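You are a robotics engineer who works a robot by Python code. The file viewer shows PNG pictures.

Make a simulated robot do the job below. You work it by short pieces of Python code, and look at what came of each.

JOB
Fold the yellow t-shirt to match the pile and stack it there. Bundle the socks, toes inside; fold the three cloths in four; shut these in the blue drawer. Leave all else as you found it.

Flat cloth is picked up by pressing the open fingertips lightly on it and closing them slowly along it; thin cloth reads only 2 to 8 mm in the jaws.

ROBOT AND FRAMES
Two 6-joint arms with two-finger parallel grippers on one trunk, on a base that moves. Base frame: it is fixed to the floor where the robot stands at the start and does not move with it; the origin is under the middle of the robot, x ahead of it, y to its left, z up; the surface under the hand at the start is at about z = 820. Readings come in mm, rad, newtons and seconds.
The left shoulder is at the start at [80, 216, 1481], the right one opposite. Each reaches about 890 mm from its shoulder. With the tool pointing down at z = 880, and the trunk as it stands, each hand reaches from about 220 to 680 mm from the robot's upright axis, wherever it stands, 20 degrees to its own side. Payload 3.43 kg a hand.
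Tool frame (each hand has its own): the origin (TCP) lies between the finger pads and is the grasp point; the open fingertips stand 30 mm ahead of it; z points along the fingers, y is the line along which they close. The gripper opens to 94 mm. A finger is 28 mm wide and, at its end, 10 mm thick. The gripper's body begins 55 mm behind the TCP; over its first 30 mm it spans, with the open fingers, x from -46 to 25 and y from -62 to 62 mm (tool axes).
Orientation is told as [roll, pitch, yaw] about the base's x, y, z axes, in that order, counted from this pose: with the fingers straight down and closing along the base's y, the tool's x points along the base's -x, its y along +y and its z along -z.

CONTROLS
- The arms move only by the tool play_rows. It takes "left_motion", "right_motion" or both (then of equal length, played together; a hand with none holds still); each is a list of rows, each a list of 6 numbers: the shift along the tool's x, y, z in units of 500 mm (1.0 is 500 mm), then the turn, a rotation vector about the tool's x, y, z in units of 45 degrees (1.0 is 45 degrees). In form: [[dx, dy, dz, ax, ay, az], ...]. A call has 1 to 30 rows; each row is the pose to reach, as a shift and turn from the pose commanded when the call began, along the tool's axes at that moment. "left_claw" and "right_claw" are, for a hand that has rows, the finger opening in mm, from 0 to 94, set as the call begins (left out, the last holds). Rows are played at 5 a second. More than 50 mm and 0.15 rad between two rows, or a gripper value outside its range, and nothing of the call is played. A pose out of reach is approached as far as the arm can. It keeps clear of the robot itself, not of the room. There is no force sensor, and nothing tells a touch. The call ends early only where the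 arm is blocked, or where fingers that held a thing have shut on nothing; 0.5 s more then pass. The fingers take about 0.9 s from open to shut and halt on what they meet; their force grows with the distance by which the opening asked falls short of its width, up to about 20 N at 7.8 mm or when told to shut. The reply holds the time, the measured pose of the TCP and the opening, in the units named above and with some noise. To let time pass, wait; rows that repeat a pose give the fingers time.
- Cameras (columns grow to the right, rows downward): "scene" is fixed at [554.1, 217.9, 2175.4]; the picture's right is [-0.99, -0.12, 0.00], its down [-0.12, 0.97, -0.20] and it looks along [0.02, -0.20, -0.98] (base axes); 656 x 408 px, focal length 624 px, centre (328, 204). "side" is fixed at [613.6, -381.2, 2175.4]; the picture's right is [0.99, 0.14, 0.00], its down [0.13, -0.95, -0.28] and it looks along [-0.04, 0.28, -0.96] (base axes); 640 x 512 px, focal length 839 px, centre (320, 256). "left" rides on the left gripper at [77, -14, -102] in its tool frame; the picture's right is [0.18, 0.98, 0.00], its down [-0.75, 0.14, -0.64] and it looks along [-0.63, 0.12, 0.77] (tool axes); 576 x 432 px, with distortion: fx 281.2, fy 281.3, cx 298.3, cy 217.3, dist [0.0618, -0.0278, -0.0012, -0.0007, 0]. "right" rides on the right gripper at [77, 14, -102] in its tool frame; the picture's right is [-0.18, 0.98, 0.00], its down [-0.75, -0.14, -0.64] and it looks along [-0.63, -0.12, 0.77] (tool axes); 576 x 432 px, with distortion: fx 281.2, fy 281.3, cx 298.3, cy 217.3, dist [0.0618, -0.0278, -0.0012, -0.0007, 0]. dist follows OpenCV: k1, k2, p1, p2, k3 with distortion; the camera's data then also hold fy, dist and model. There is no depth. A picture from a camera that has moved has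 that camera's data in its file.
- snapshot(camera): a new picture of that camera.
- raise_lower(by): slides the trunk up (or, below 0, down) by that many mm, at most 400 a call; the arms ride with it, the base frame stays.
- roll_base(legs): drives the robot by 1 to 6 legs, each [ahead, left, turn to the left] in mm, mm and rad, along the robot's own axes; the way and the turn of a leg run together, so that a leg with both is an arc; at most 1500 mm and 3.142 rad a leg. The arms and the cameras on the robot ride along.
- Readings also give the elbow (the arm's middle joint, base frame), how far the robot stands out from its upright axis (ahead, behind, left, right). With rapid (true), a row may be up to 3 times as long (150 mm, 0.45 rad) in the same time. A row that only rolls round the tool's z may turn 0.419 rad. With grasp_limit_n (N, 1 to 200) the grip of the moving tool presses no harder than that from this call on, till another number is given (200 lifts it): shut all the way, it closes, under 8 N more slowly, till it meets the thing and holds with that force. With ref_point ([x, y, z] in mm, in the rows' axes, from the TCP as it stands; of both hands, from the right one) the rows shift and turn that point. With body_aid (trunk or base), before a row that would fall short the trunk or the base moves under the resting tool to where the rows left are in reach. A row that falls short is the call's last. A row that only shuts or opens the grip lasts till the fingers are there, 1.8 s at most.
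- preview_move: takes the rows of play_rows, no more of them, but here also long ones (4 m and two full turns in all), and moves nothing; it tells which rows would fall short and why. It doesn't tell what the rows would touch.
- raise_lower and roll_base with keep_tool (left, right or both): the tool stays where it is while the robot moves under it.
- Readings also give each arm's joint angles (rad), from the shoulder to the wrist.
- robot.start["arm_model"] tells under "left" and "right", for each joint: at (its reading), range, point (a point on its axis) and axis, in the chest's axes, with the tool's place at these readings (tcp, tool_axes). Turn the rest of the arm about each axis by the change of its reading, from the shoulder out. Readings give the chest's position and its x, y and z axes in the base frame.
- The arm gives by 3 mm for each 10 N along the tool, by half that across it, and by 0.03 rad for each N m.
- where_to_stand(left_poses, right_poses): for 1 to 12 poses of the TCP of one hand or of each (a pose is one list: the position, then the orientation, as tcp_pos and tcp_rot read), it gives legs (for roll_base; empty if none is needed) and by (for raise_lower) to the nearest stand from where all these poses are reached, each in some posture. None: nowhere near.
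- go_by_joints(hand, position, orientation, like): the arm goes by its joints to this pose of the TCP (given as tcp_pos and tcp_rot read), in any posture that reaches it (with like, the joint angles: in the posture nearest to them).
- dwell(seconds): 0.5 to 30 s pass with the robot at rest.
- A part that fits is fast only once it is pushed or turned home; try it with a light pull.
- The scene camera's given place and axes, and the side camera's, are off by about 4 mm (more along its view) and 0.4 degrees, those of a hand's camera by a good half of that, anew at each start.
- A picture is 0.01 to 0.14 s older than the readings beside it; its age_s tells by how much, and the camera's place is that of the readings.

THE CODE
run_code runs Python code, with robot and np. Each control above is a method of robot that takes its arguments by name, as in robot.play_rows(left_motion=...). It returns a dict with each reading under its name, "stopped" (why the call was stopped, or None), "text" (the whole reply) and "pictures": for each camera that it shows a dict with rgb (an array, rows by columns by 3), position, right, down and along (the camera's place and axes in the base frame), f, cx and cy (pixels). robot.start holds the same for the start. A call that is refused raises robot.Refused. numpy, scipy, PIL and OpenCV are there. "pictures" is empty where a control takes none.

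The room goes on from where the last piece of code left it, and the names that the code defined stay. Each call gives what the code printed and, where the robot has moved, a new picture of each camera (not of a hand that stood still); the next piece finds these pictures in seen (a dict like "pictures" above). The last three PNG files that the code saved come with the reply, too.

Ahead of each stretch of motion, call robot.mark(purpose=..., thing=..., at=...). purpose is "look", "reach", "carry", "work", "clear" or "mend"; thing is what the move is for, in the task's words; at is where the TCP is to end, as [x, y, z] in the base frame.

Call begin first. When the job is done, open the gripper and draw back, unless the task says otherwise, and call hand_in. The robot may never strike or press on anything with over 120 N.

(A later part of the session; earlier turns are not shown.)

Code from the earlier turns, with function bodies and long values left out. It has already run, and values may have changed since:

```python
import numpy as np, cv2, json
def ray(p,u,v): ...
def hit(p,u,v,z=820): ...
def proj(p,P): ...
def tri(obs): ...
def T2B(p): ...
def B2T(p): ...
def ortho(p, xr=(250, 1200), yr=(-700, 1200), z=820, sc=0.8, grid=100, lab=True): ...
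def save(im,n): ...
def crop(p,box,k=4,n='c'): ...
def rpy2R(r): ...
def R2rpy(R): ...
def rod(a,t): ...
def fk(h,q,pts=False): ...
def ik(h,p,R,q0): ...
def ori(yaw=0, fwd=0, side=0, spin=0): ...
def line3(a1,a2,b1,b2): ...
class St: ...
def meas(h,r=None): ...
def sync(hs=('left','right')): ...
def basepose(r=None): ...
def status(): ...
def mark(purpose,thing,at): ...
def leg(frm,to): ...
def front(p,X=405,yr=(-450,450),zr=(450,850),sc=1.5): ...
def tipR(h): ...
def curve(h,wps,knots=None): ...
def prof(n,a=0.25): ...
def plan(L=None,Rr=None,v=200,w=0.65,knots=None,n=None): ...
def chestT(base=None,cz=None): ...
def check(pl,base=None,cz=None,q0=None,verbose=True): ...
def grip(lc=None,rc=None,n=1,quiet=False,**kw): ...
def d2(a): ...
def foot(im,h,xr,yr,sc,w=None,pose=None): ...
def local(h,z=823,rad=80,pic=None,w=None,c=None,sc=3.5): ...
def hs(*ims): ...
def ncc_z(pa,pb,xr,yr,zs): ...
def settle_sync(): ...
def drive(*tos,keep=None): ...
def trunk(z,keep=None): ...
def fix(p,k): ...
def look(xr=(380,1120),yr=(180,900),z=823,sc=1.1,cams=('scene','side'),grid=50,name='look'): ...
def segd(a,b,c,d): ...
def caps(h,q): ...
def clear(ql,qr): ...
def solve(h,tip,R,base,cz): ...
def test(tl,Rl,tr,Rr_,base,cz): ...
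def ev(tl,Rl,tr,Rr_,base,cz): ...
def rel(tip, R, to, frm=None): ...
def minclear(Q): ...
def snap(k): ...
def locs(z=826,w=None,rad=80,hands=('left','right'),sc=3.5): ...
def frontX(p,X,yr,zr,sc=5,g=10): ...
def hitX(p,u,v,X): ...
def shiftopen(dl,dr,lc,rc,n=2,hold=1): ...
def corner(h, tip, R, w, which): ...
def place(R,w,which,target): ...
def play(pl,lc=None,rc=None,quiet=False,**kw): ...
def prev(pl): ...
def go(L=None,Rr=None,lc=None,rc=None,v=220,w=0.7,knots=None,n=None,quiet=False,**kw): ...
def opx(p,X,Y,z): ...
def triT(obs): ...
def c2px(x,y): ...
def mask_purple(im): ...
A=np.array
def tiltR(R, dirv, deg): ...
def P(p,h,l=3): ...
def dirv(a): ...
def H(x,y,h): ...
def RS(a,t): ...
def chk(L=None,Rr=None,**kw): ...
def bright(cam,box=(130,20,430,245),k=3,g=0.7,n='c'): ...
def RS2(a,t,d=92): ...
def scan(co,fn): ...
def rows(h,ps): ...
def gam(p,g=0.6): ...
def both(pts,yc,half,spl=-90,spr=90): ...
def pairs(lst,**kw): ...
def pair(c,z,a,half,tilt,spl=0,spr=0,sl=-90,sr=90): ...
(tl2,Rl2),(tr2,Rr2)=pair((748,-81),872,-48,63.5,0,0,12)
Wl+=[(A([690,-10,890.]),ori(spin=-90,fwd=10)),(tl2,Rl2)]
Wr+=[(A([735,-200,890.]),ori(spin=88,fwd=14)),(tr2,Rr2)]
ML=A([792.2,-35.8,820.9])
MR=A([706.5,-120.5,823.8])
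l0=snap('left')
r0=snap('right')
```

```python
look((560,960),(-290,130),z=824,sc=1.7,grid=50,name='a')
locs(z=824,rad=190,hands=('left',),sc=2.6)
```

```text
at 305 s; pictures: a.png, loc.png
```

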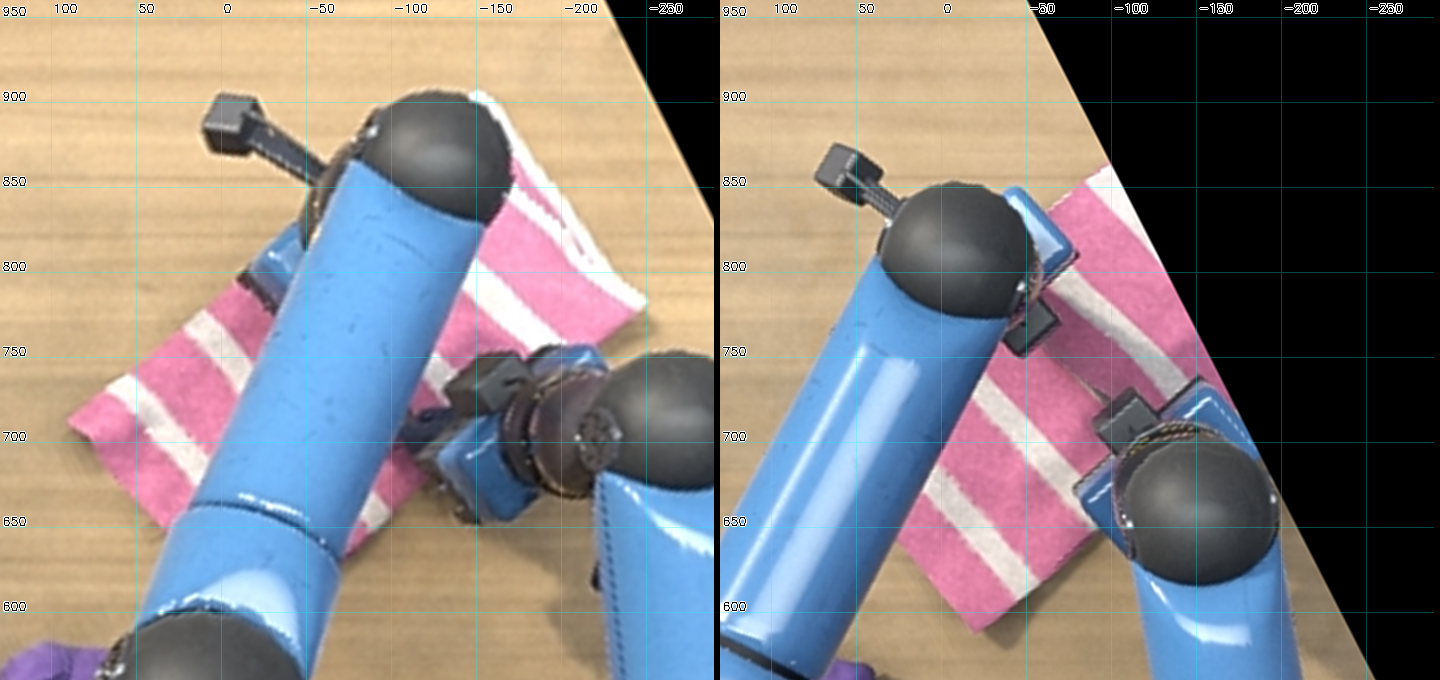

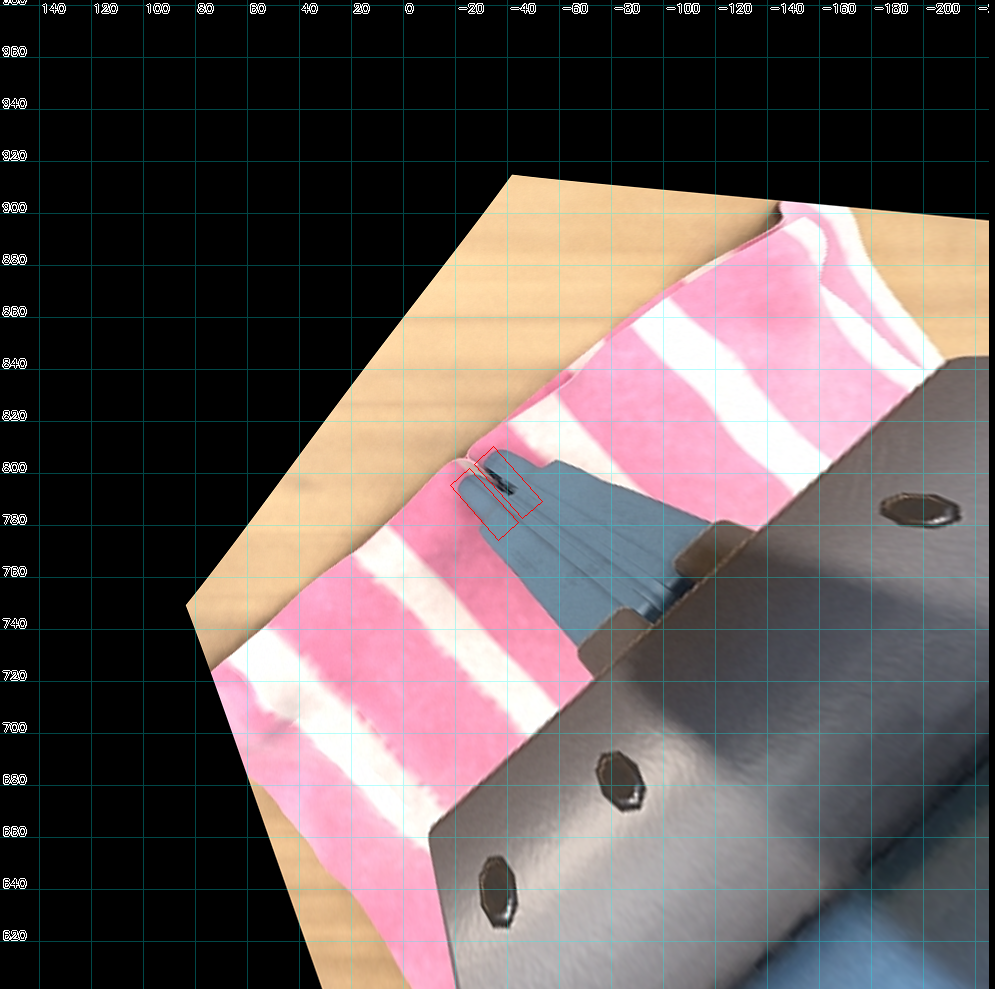

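```python
up=[((749.3,-78.2),860,-45.3,60.5,1,0,12),((750,-80),935,-43,61,8,0,12),((752,-110),985,-34,61,15,2,12),((738,-170),990,-20,61,19,6,10)]
dn=[((712,-160),967,-20,61,20,6,10),((628,-130),884,-20,61,24,6,8),((575,-110),834,-20,61,27,6,6)]
Wl,Wr=pairs(up+dn)
if chk(Wl,Wr,v=150) and prev(plan(Wl,Wr,v=150)):
    Wl,Wr=pairs(up)
    mark('work','pink cloth (second fold)',Wl[-1][0]+A([0,0,30]))
    go(Wl,Wr,lc=0,rc=0,v=130,grasp_limit_n=200)
```

```text
left n 23 maxerr 0.0 bad [] 
   qmin [-0.78 -0.17  0.    0.77 -0.1  -1.76 -1.94] qmax [-0.45  0.65  0.    1.83  0.06 -1.19 -1.15] maxstep 0.14
right n 23 maxerr 0.0 bad [] 
   qmin [-0.4  -0.54  0.    1.63 -0.26 -1.84 -1.28] qmax [ 0.06  0.09  0.    2.2   0.11 -1.14 -0.57] maxstep 0.16
True (0, (np.float64(49.545660119904326), 'body', 'body'))
t 307.8 stopped None base [215.2  -2.1   0. ] chest z 1414.5
  left tip [ 758.93 -113.1   989.59] err [ 0.16 -0.28 -0.41] roterr [-0.29  0.2   0.04] w 2.4 q [-0.61  0.43  0.    1.61  0.02 -1.69 -1.32]
  right tip [ 717.06 -227.11  990.55] err [-0.03  0.21  0.57] roterr [-0.03  0.09  0.06] w 2.8 q [ 0.07  0.05  0.    2.14  0.08 -1.83 -1.28]
at 308 s; pictures: scene, right, left, side
```

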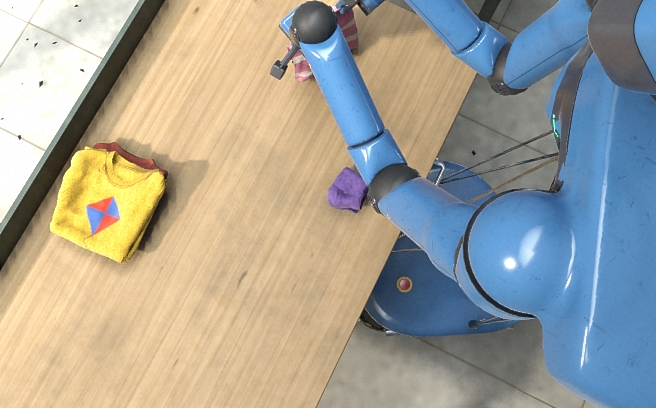

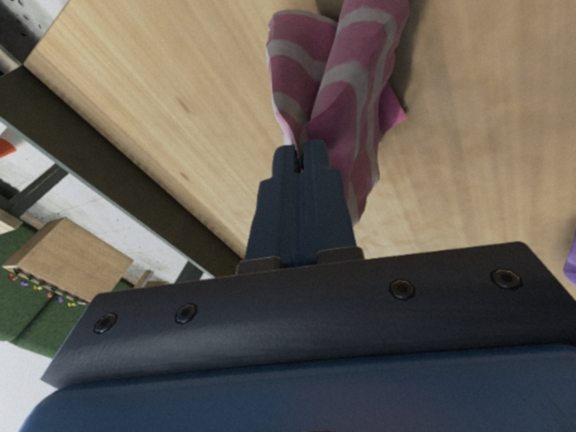

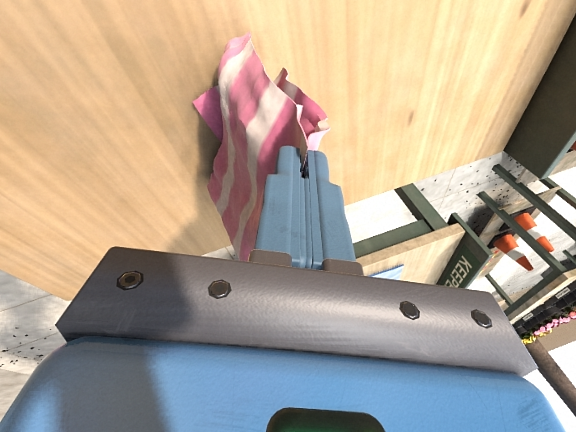

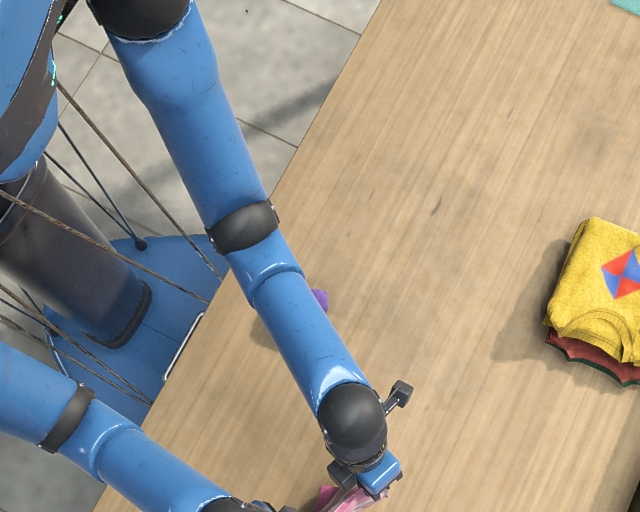

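```python
bright('left',box=(170,10,370,270),k=4,g=0.9,n='c')
bright('right',box=(240,0,440,260),k=4,g=0.6,n='d')
bright('scene',box=(260,0,400,100),k=7,g=0.8,n='e')
```

```text
at 308 s; pictures: c.png, d.png, e.png
```

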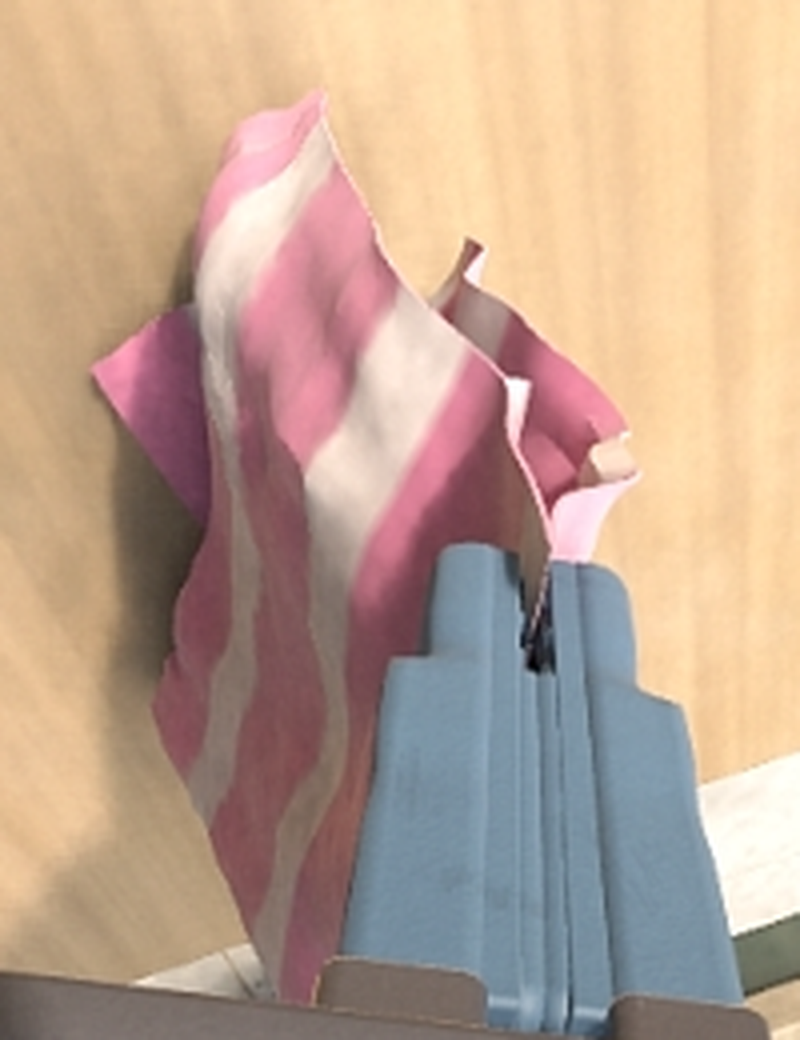

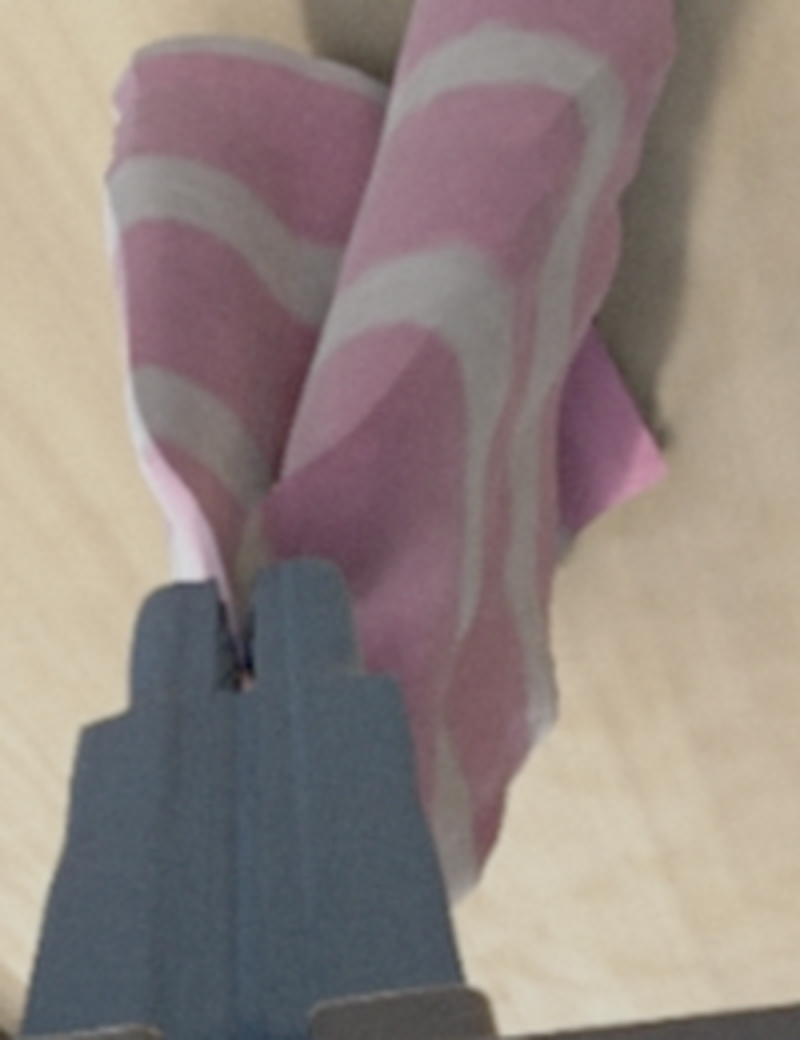

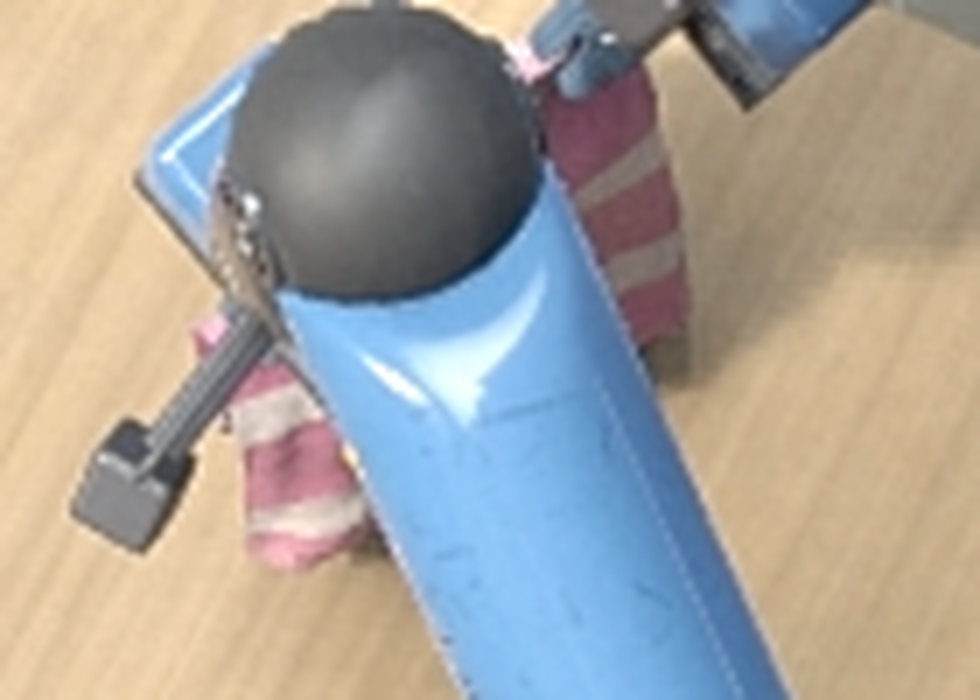

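```python
mark('mend','pink cloth (inner layer slumped)',(770,-170,1180))
tr,Rr0=tipR('right'); tl,Rl0=tipR('left')
Wr=[(tr+A([-14,-16,34]),Rr0),(A([640,-330,1000.]),ori(spin=80,fwd=24)),(A([590,-400,960.]),ori(spin=90,fwd=18))]
Wl=[(tl+A([2,0,8]),Rl0),(A([770,-140,1080.]),ori(spin=-98,fwd=22,side=-10)),(A([775,-170,1160.]),ori(spin=-90,fwd=24,side=-22))]
if chk(Wl,Wr,v=150):
    grip(None,36)
    go(Wl,Wr,v=160)
```

```text
left n 11 maxerr 0.0 bad [] 
   qmin [-0.68  0.45  0.    1.6  -0.11 -1.85 -1.33] qmax [-0.6   0.65  0.    1.75  0.02 -1.7  -0.81] maxstep 0.07
right n 11 maxerr 0.0 bad [] 
   qmin [ 0.08 -0.11  0.    2.16  0.08 -1.94 -2.17] qmax [ 0.69  0.08  0.    2.33  0.21 -1.85 -1.29] maxstep 0.12
True (0, (np.float64(62.63907408643874), 'body', 'body'))
t 309.1 stopped None base [215.2  -2.1   0. ] chest z 1414.5
  left tip [ 759.19 -113.35  989.58] err [ 0.38 -0.63 -0.41] roterr [-0.08  0.11 -0.07] w 2.4 q [-0.61  0.43  0.    1.6   0.02 -1.69 -1.32]
  right tip [ 717.41 -227.2   990.15] err [0.32 0.12 0.17] roterr [-0.03  0.09  0.06] w 35.6 q [ 0.07  0.05  0.    2.14  0.08 -1.83 -1.28]
t 312.0 stopped None base [215.2  -2.1   0. ] chest z 1414.5
  left tip [ 775.09 -170.12 1160.42] err [ 0.01 -0.13  0.39] roterr [-0.   -0.17  0.05] w 2.4 q [-0.67  0.65  0.    1.76  0.01 -1.85 -0.81]
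  right tip [ 589.96 -400.37  960.57] err [-0.03 -0.48  0.57] roterr [0.17 0.01 0.12] w 35.6 q [ 0.7  -0.11  0.    2.23  0.21 -1.87 -2.18]
at 312 s; pictures: scene, right, left, side
```

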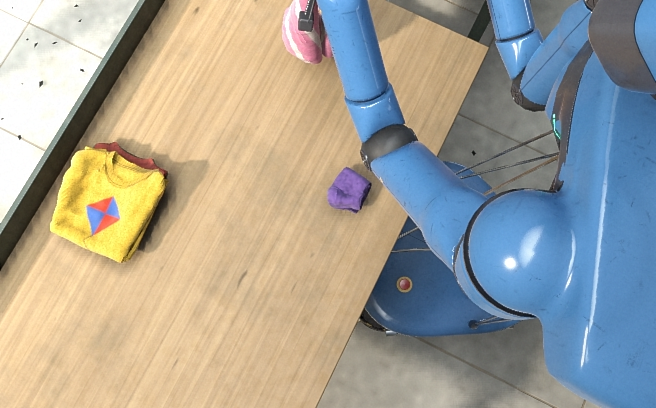

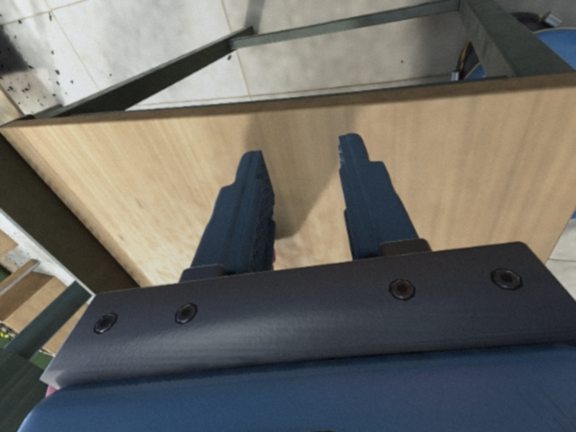

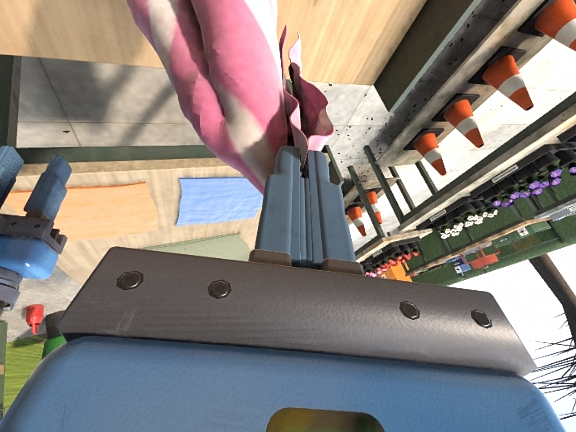

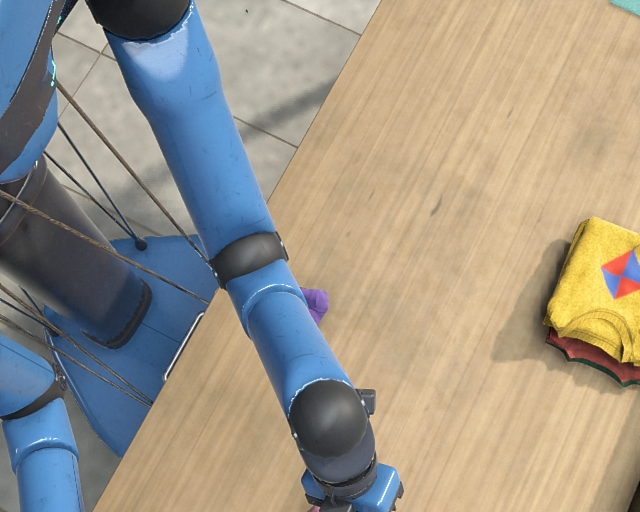

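```python
l_=snap('left')
save(np.array(ortho(l_,(300,1250),(-1400,-450),z=820,sc=0.9,grid=100)),'a')
crop(l_,(0,130,290,310),4,'c')
bright('scene',box=(260,0,400,100),k=6,g=0.8,n='e')
```

```text
at 315 s; pictures: a.png, c.png, e.png
```

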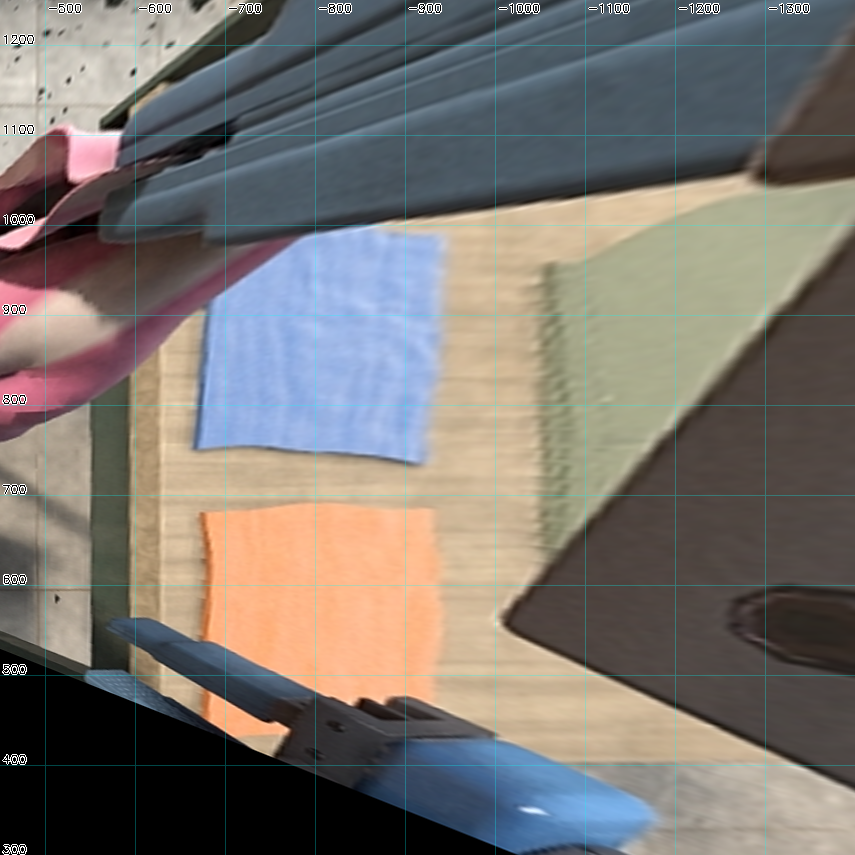

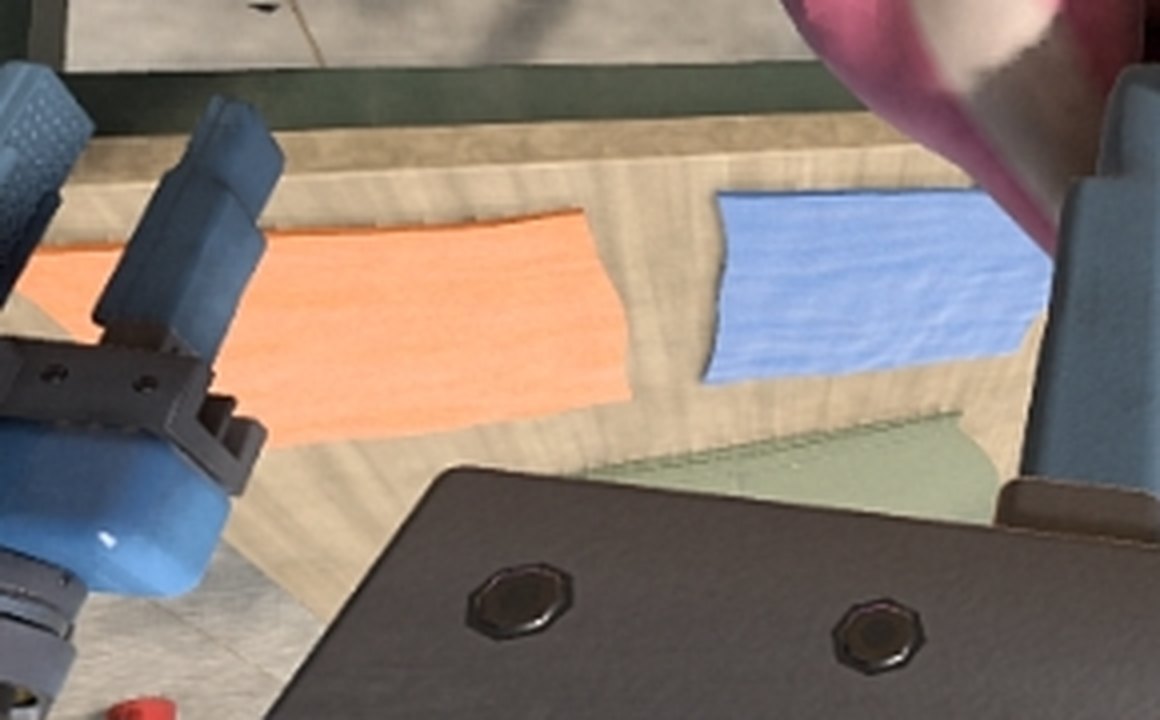

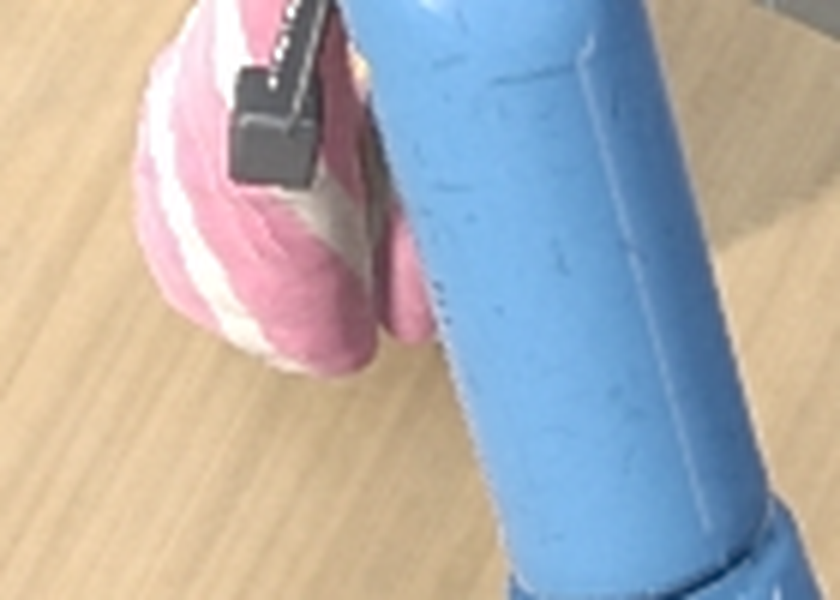

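```python
Wl=[(A([775,-135,1125.]),ori(spin=-90,fwd=23,side=-21)),(A([772,0,1005.]),ori(spin=-90,fwd=14,side=-18)),(A([770,130,905.]),ori(spin=-90,fwd=3,side=-15))]
if chk(Wl,None,v=150):
    mark('mend','pink cloth (draw it out)',(770,138,935))
    go(Wl,None,v=150)
    look((540,1000),(-300,200),z=824,sc=1.4,grid=50,name='a')
```

```text
left n 16 maxerr 0.0 bad [] 
   qmin [-0.66  0.3   0.    1.53  0.02 -1.84 -1.45] qmax [-0.05  0.63  0.    1.82  0.27 -1.77 -0.82] maxstep 0.06
right n 16 maxerr 0.0 bad [] 
   qmin [ 0.69 -0.11  0.    2.23  0.21 -1.86 -2.17] qmax [ 0.69 -0.11  0.    2.23  0.21 -1.86 -2.17] maxstep 0.00
True (0, (np.float64(217.6884675306809), 'up', 'up'))
t 318.8 stopped None base [215.2  -2.1   0. ] chest z 1414.5
  left tip [770.42 129.61 904.38] err [ 0.45 -0.3  -0.64] roterr [-0.18  0.08  0.07] w 2.4 q [-0.05  0.31  0.    1.53  0.27 -1.77 -1.45]
  right tip [ 589.54 -399.49  960.27] err [-0.46  0.43  0.27] roterr [0.11 0.01 0.12] w 35.6 q [ 0.69 -0.12  0.    2.23  0.21 -1.87 -2.18]
at 319 s; pictures: scene, left, side, a.png
```

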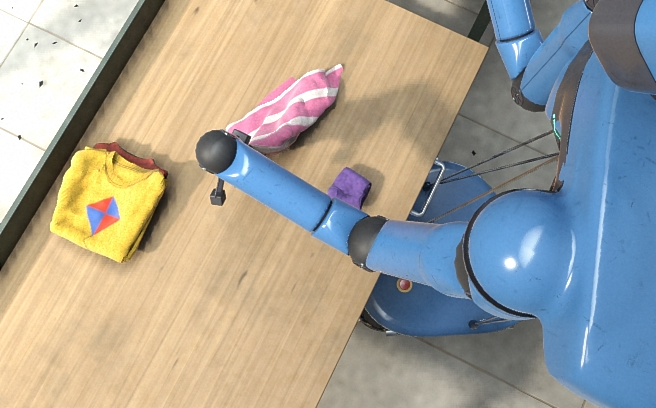

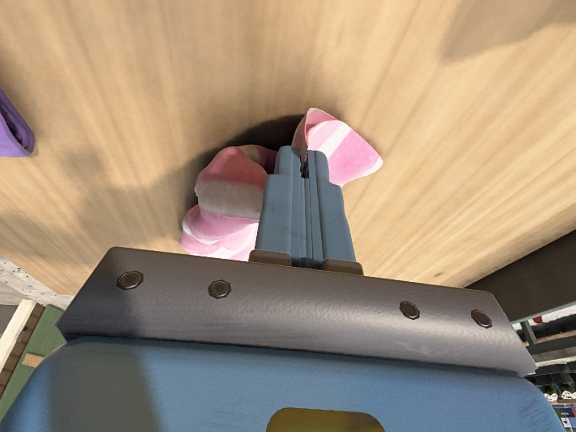

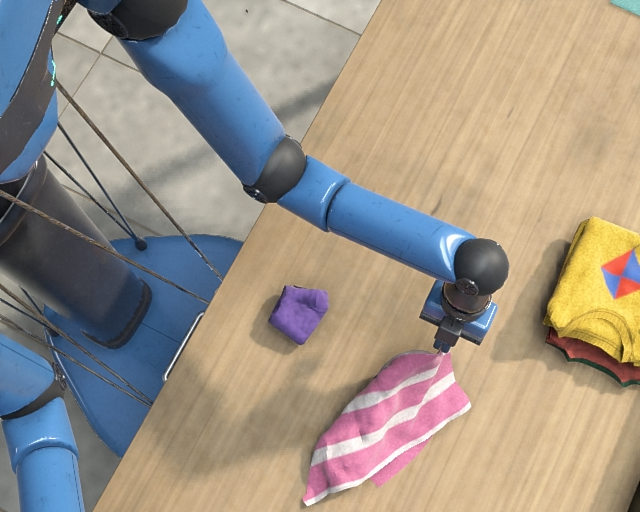

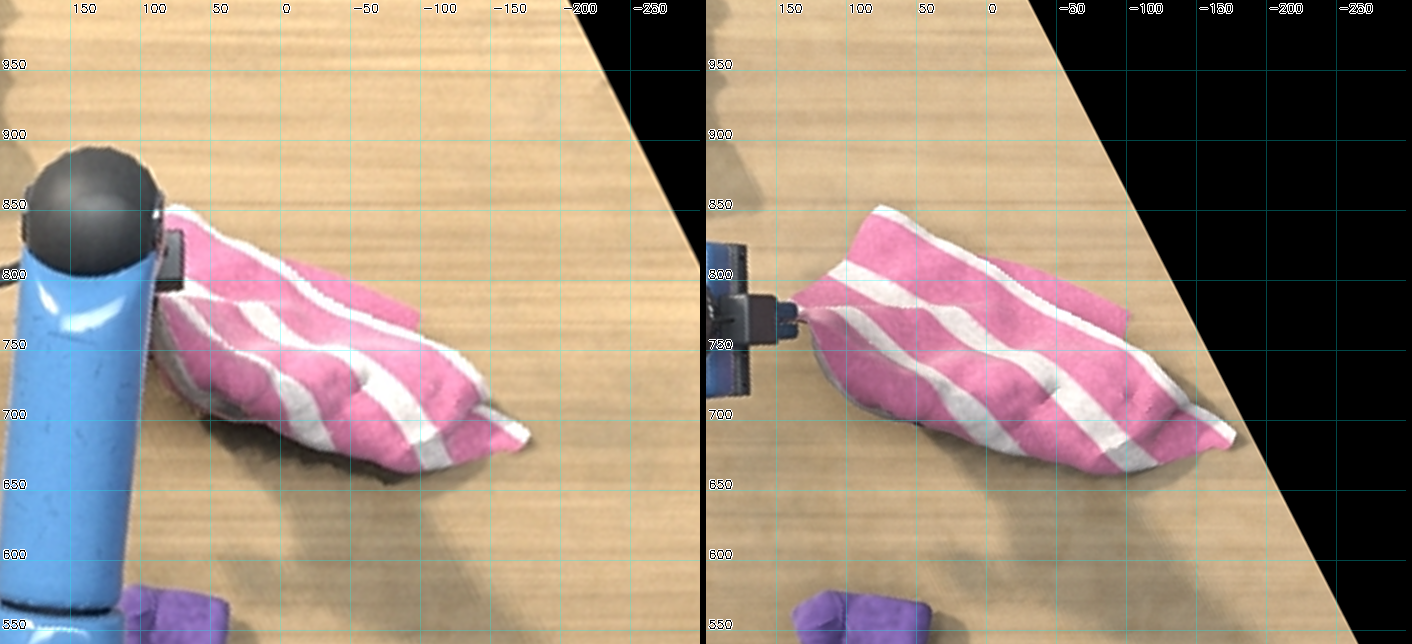

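```python
Wl=[(A([760,155,870.]),ori(spin=-90,side=-12)),(A([752,168,840.]),ori(spin=-90,side=-8))]
Wr=[(A([630,-310,935.]),ori(spin=110,fwd=10)),(A([680,-200,895.]),ori(spin=140,fwd=0))]
if chk(Wl,Wr,v=150):
    mark('mend','pink cloth (take its white hem)',(752,170,870))
    go(Wl,Wr,rc=46,v=190)
    grip(30,None)
    go([(A([756,180,880.]),ori(spin=-90,side=-6)),(A([815,100,895.]),ori(spin=-60))],None,v=150)
    look((600,960),(-250,200),z=824,sc=1.6,grid=50,name='a')
    locs(z=824,rad=110,sc=3)
```

```text
left n 10 maxerr 0.0 bad [] 
   qmin [-0.05  0.29  0.    1.39  0.14 -1.77 -1.53] qmax [-0.02  0.31  0.    1.52  0.26 -1.67 -1.46] maxstep 0.02
right n 10 maxerr 0.0 bad [] 
   qmin [-0.05 -0.11  0.    1.81  0.   -1.92 -2.4 ] qmax [ 0.64  0.1   0.    2.22  0.19 -1.87 -2.18] maxstep 0.11
True (9, (np.float64(263.6321062204267), 'body', 'body'))
t 321.2 stopped None base [215.2  -2.1   0. ] chest z 1414.5
  left tip [751.94 168.15 839.39] err [ 0.    0.16 -0.61] roterr [-0.02  0.11 -0.04] w 2.4 q [-0.03  0.28  0.    1.39  0.14 -1.67 -1.53]
  right tip [ 680.38 -199.43  895.4 ] err [0.23 0.62 0.4 ] roterr [-0.1  -0.29  0.02] w 45.6 q [-0.05  0.1   0.    1.82 -0.   -1.91 -2.4 ]
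t 322.0 stopped None base [215.2  -2.1   0. ] chest z 1414.5
  left tip [751.57 167.7  839.69] err [-0.37 -0.29 -0.31] roterr [-0.02  0.11 -0.04] w 30.4 q [-0.03  0.28  0.    1.4   0.14 -1.67 -1.53]
  right tip [ 680.38 -199.71  895.5 ] err [0.23 0.3  0.5 ] roterr [-0.02 -0.29 -0.09] w 45.6 q [-0.05  0.09  0.    1.82 -0.   -1.91 -2.4 ]
t 324.1 stopped None base [215.2  -2.1   0. ] chest z 1414.5
  left tip [814.96  99.61 894.5 ] err [-0.01 -0.44 -0.5 ] roterr [0.1  0.06 0.29] w 30.4 q [-0.22  0.52  0.    1.21  0.   -1.73 -0.83]
  right tip [ 680.48 -199.67  895.4 ] err [0.33 0.34 0.4 ] roterr [-0.02 -0.29 -0.09] w 45.6 q [-0.05  0.09  0.    1.82 -0.   -1.91 -2.4 ]
at 324 s; pictures: scene, right, left, side, a.png, loc.png
```

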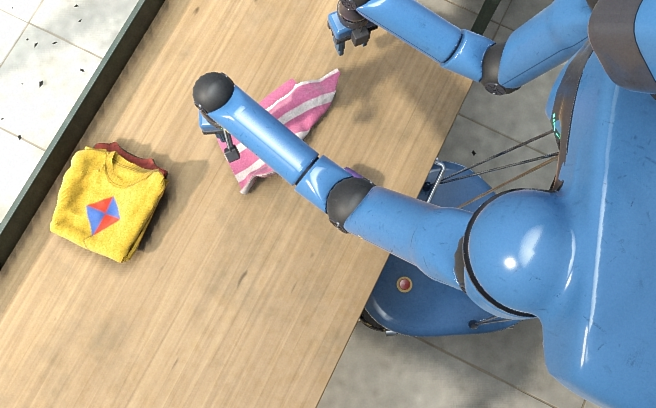

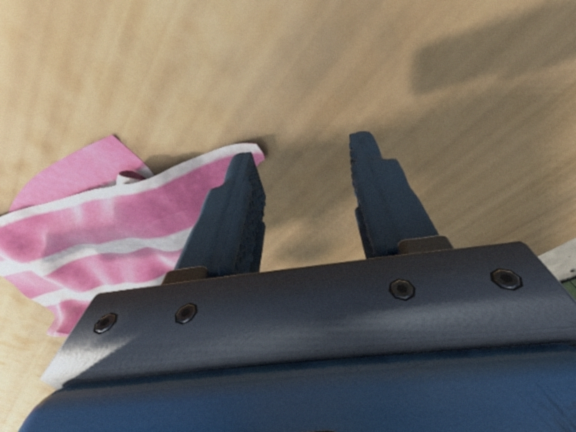

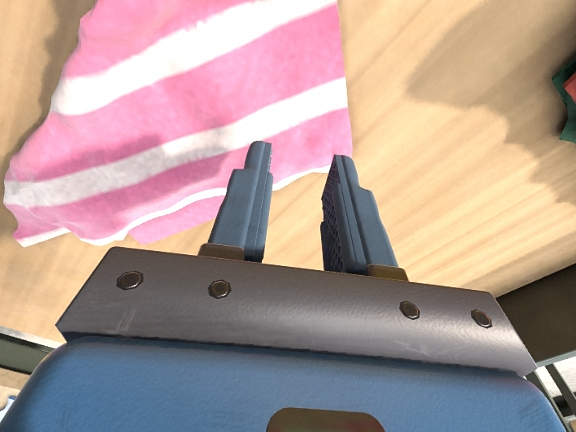

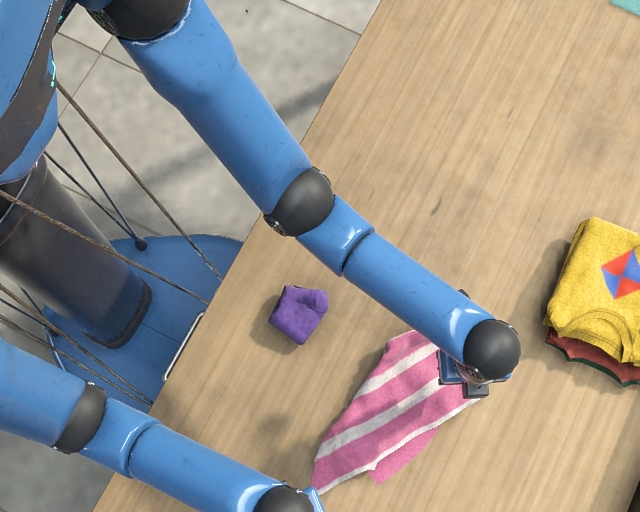

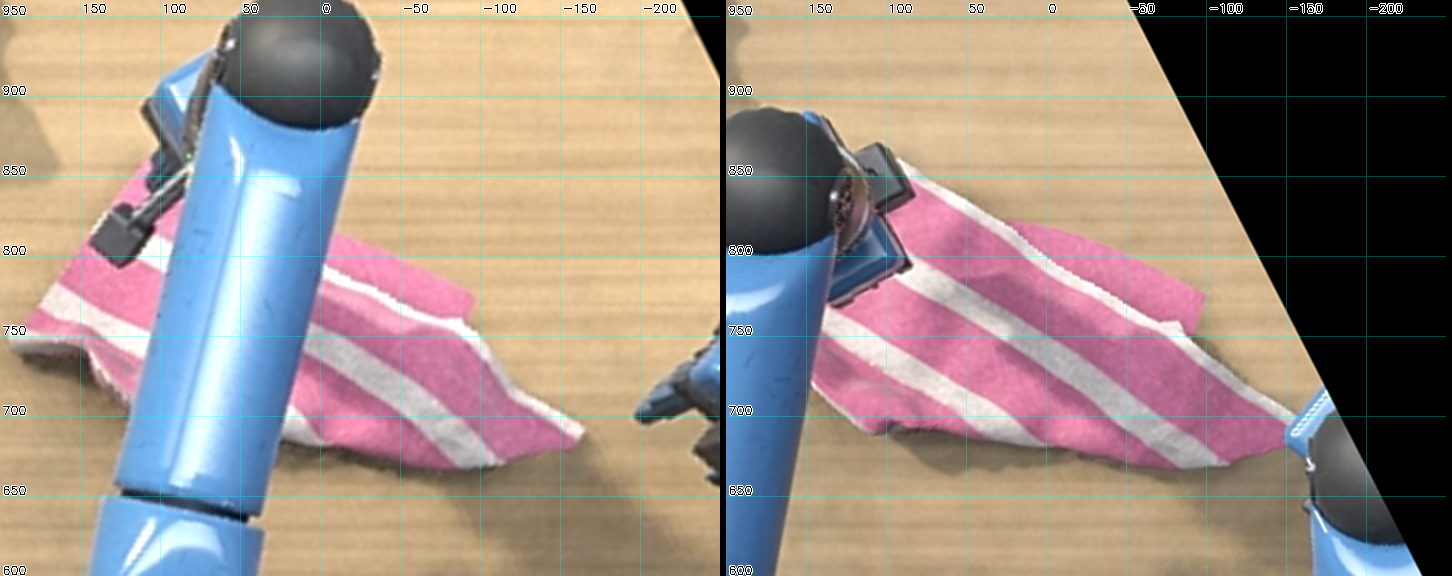

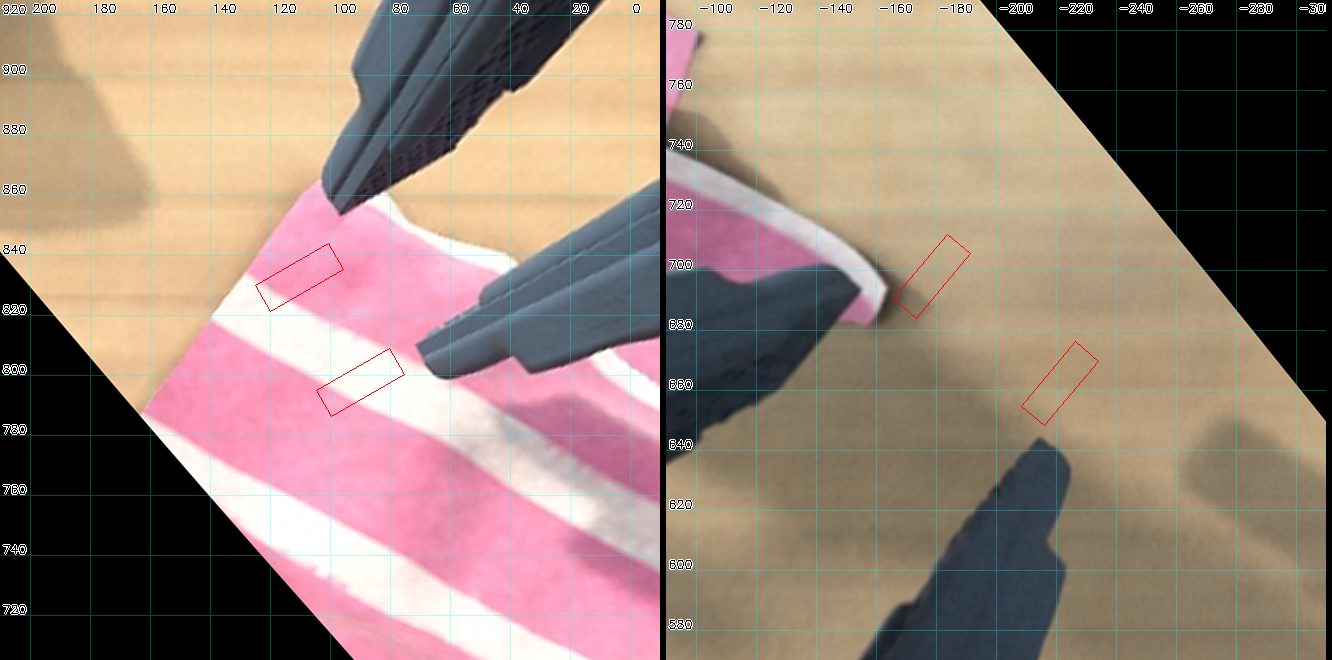

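```python
RLp=ori(spin=-124); RRp=ori(spin=144)
CL=A([870,97,0.])+dirv(146)*31+dirv(236)*20; CR=A([711.5,-143.5,0])
Wl=[(A([825,100,885.]),ori(spin=-95)),(CL+A([0,0,852]),RLp)]
Wr=[(A([700,-165,880.]),ori(spin=143)),(CR+A([0,0,852]),RRp)]
if chk(Wl,Wr,v=120):
    go(Wl,Wr,lc=46,rc=43,v=120)
    locs(z=823,rad=70,sc=4.5)
```

```text
left n 11 maxerr 0.0 bad [] 
   qmin [-0.21  0.52  0.    0.93  0.   -1.72 -1.95] qmax [-0.21  0.6   0.    1.19  0.   -1.53 -0.88] maxstep 0.12
right n 11 maxerr 0.0 bad [] 
   qmin [-0.18  0.11  0.    1.57  0.   -1.91 -2.39] qmax [-0.05  0.19  0.    1.8   0.   -1.75 -2.34] maxstep 0.03
True (10, (np.float64(140.6988185232338), 'body', 'body'))
t 326.6 stopped None base [215.2  -2.1   0. ] chest z 1414.6
  left tip [833.44  97.46 852.  ] err [ 0.45 -0.38  0.  ] roterr [0.16 0.24 0.12] w 46.4 q [-0.21  0.59  0.    0.94 -0.   -1.54 -1.95]
  right tip [ 711.76 -143.14  852.8 ] err [0.26 0.51 0.8 ] roterr [-0.29 -0.   -0.02] w 42.8 q [-0.18  0.18  0.    1.58 -0.01 -1.76 -2.33]
at 327 s; pictures: scene, right, left, side, loc.png
```

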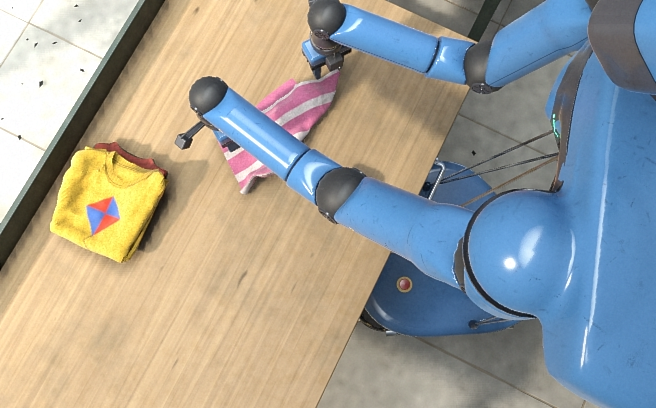

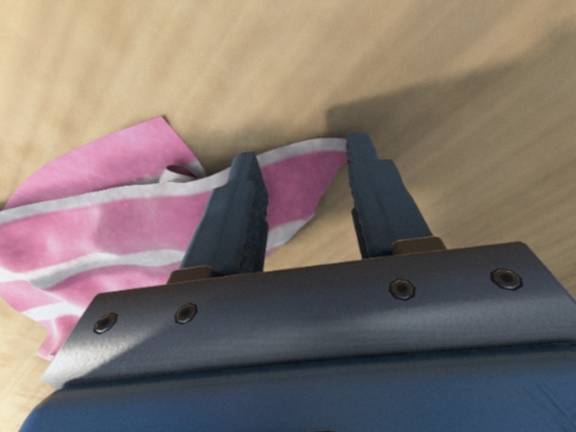

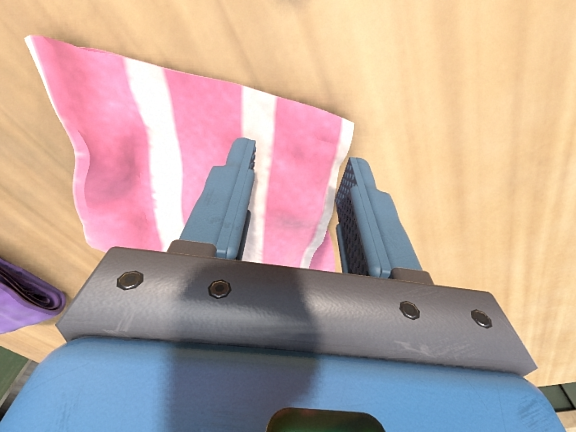

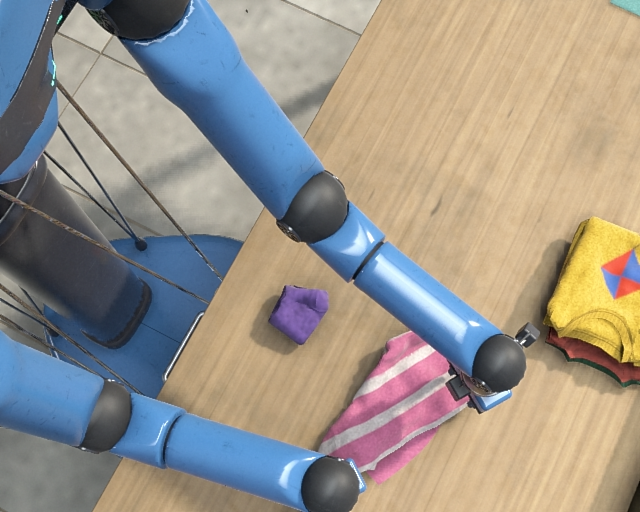

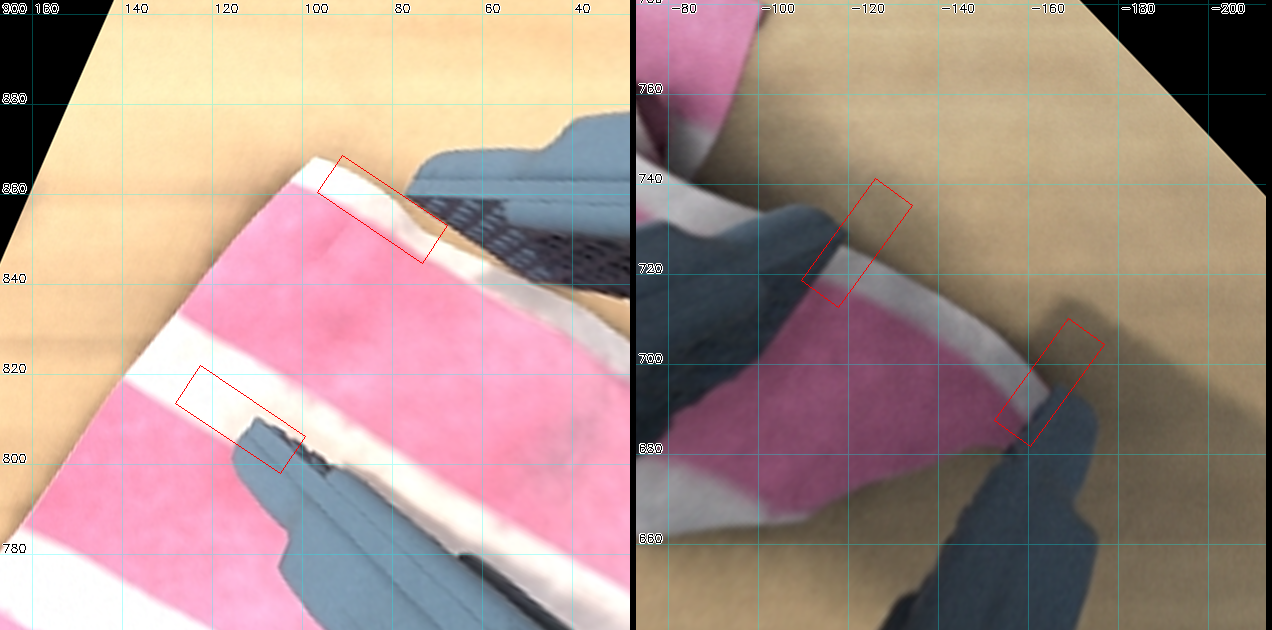

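```python
CR2=CR+dirv(54)*3+dirv(144)*2
go([(CL+dirv(146)*1+A([0,0,820.1]),RLp)],[(CR2+A([0,0,819.9]),RRp)],v=60)
l0=snap('left'); r0=snap('right')
grip(0,0,grasp_limit_n=7.6)
save(hs(l0['rgb'],r0['rgb']),'two')
```

```text
t 327.7 stopped None base [215.2  -2.1   0. ] chest z 1414.7
  left tip [832.5   97.73 822.3 ] err [ 0.23 -0.67  2.2 ] roterr [0.16 0.03 0.18] w 46.4 q [-0.21  0.62  0.    0.8  -0.   -1.42 -1.95]
  right tip [ 711.5  -140.12  821.6 ] err [-0.18 -0.12  1.7 ] roterr [-0.19 -0.07 -0.02] w 42.8 q [-0.19  0.18  0.    1.48 -0.01 -1.66 -2.33]
t 331.1 stopped None base [215.2  -2.1   0. ] chest z 1414.6
  left tip [832.78  97.58 822.5 ] err [ 0.45 -0.7   2.4 ] roterr [-0.06 -0.09 -0.17] w 2.4 q [-0.21  0.62  0.    0.81  0.   -1.42 -1.96]
  right tip [ 711.94 -139.23  821.7 ] err [0.31 0.58 1.8 ] roterr [0.16 0.03 0.09] w 2.4 q [-0.18  0.18  0.    1.48  0.   -1.66 -2.33]
at 331 s; pictures: scene, right, left, side, two.png
```

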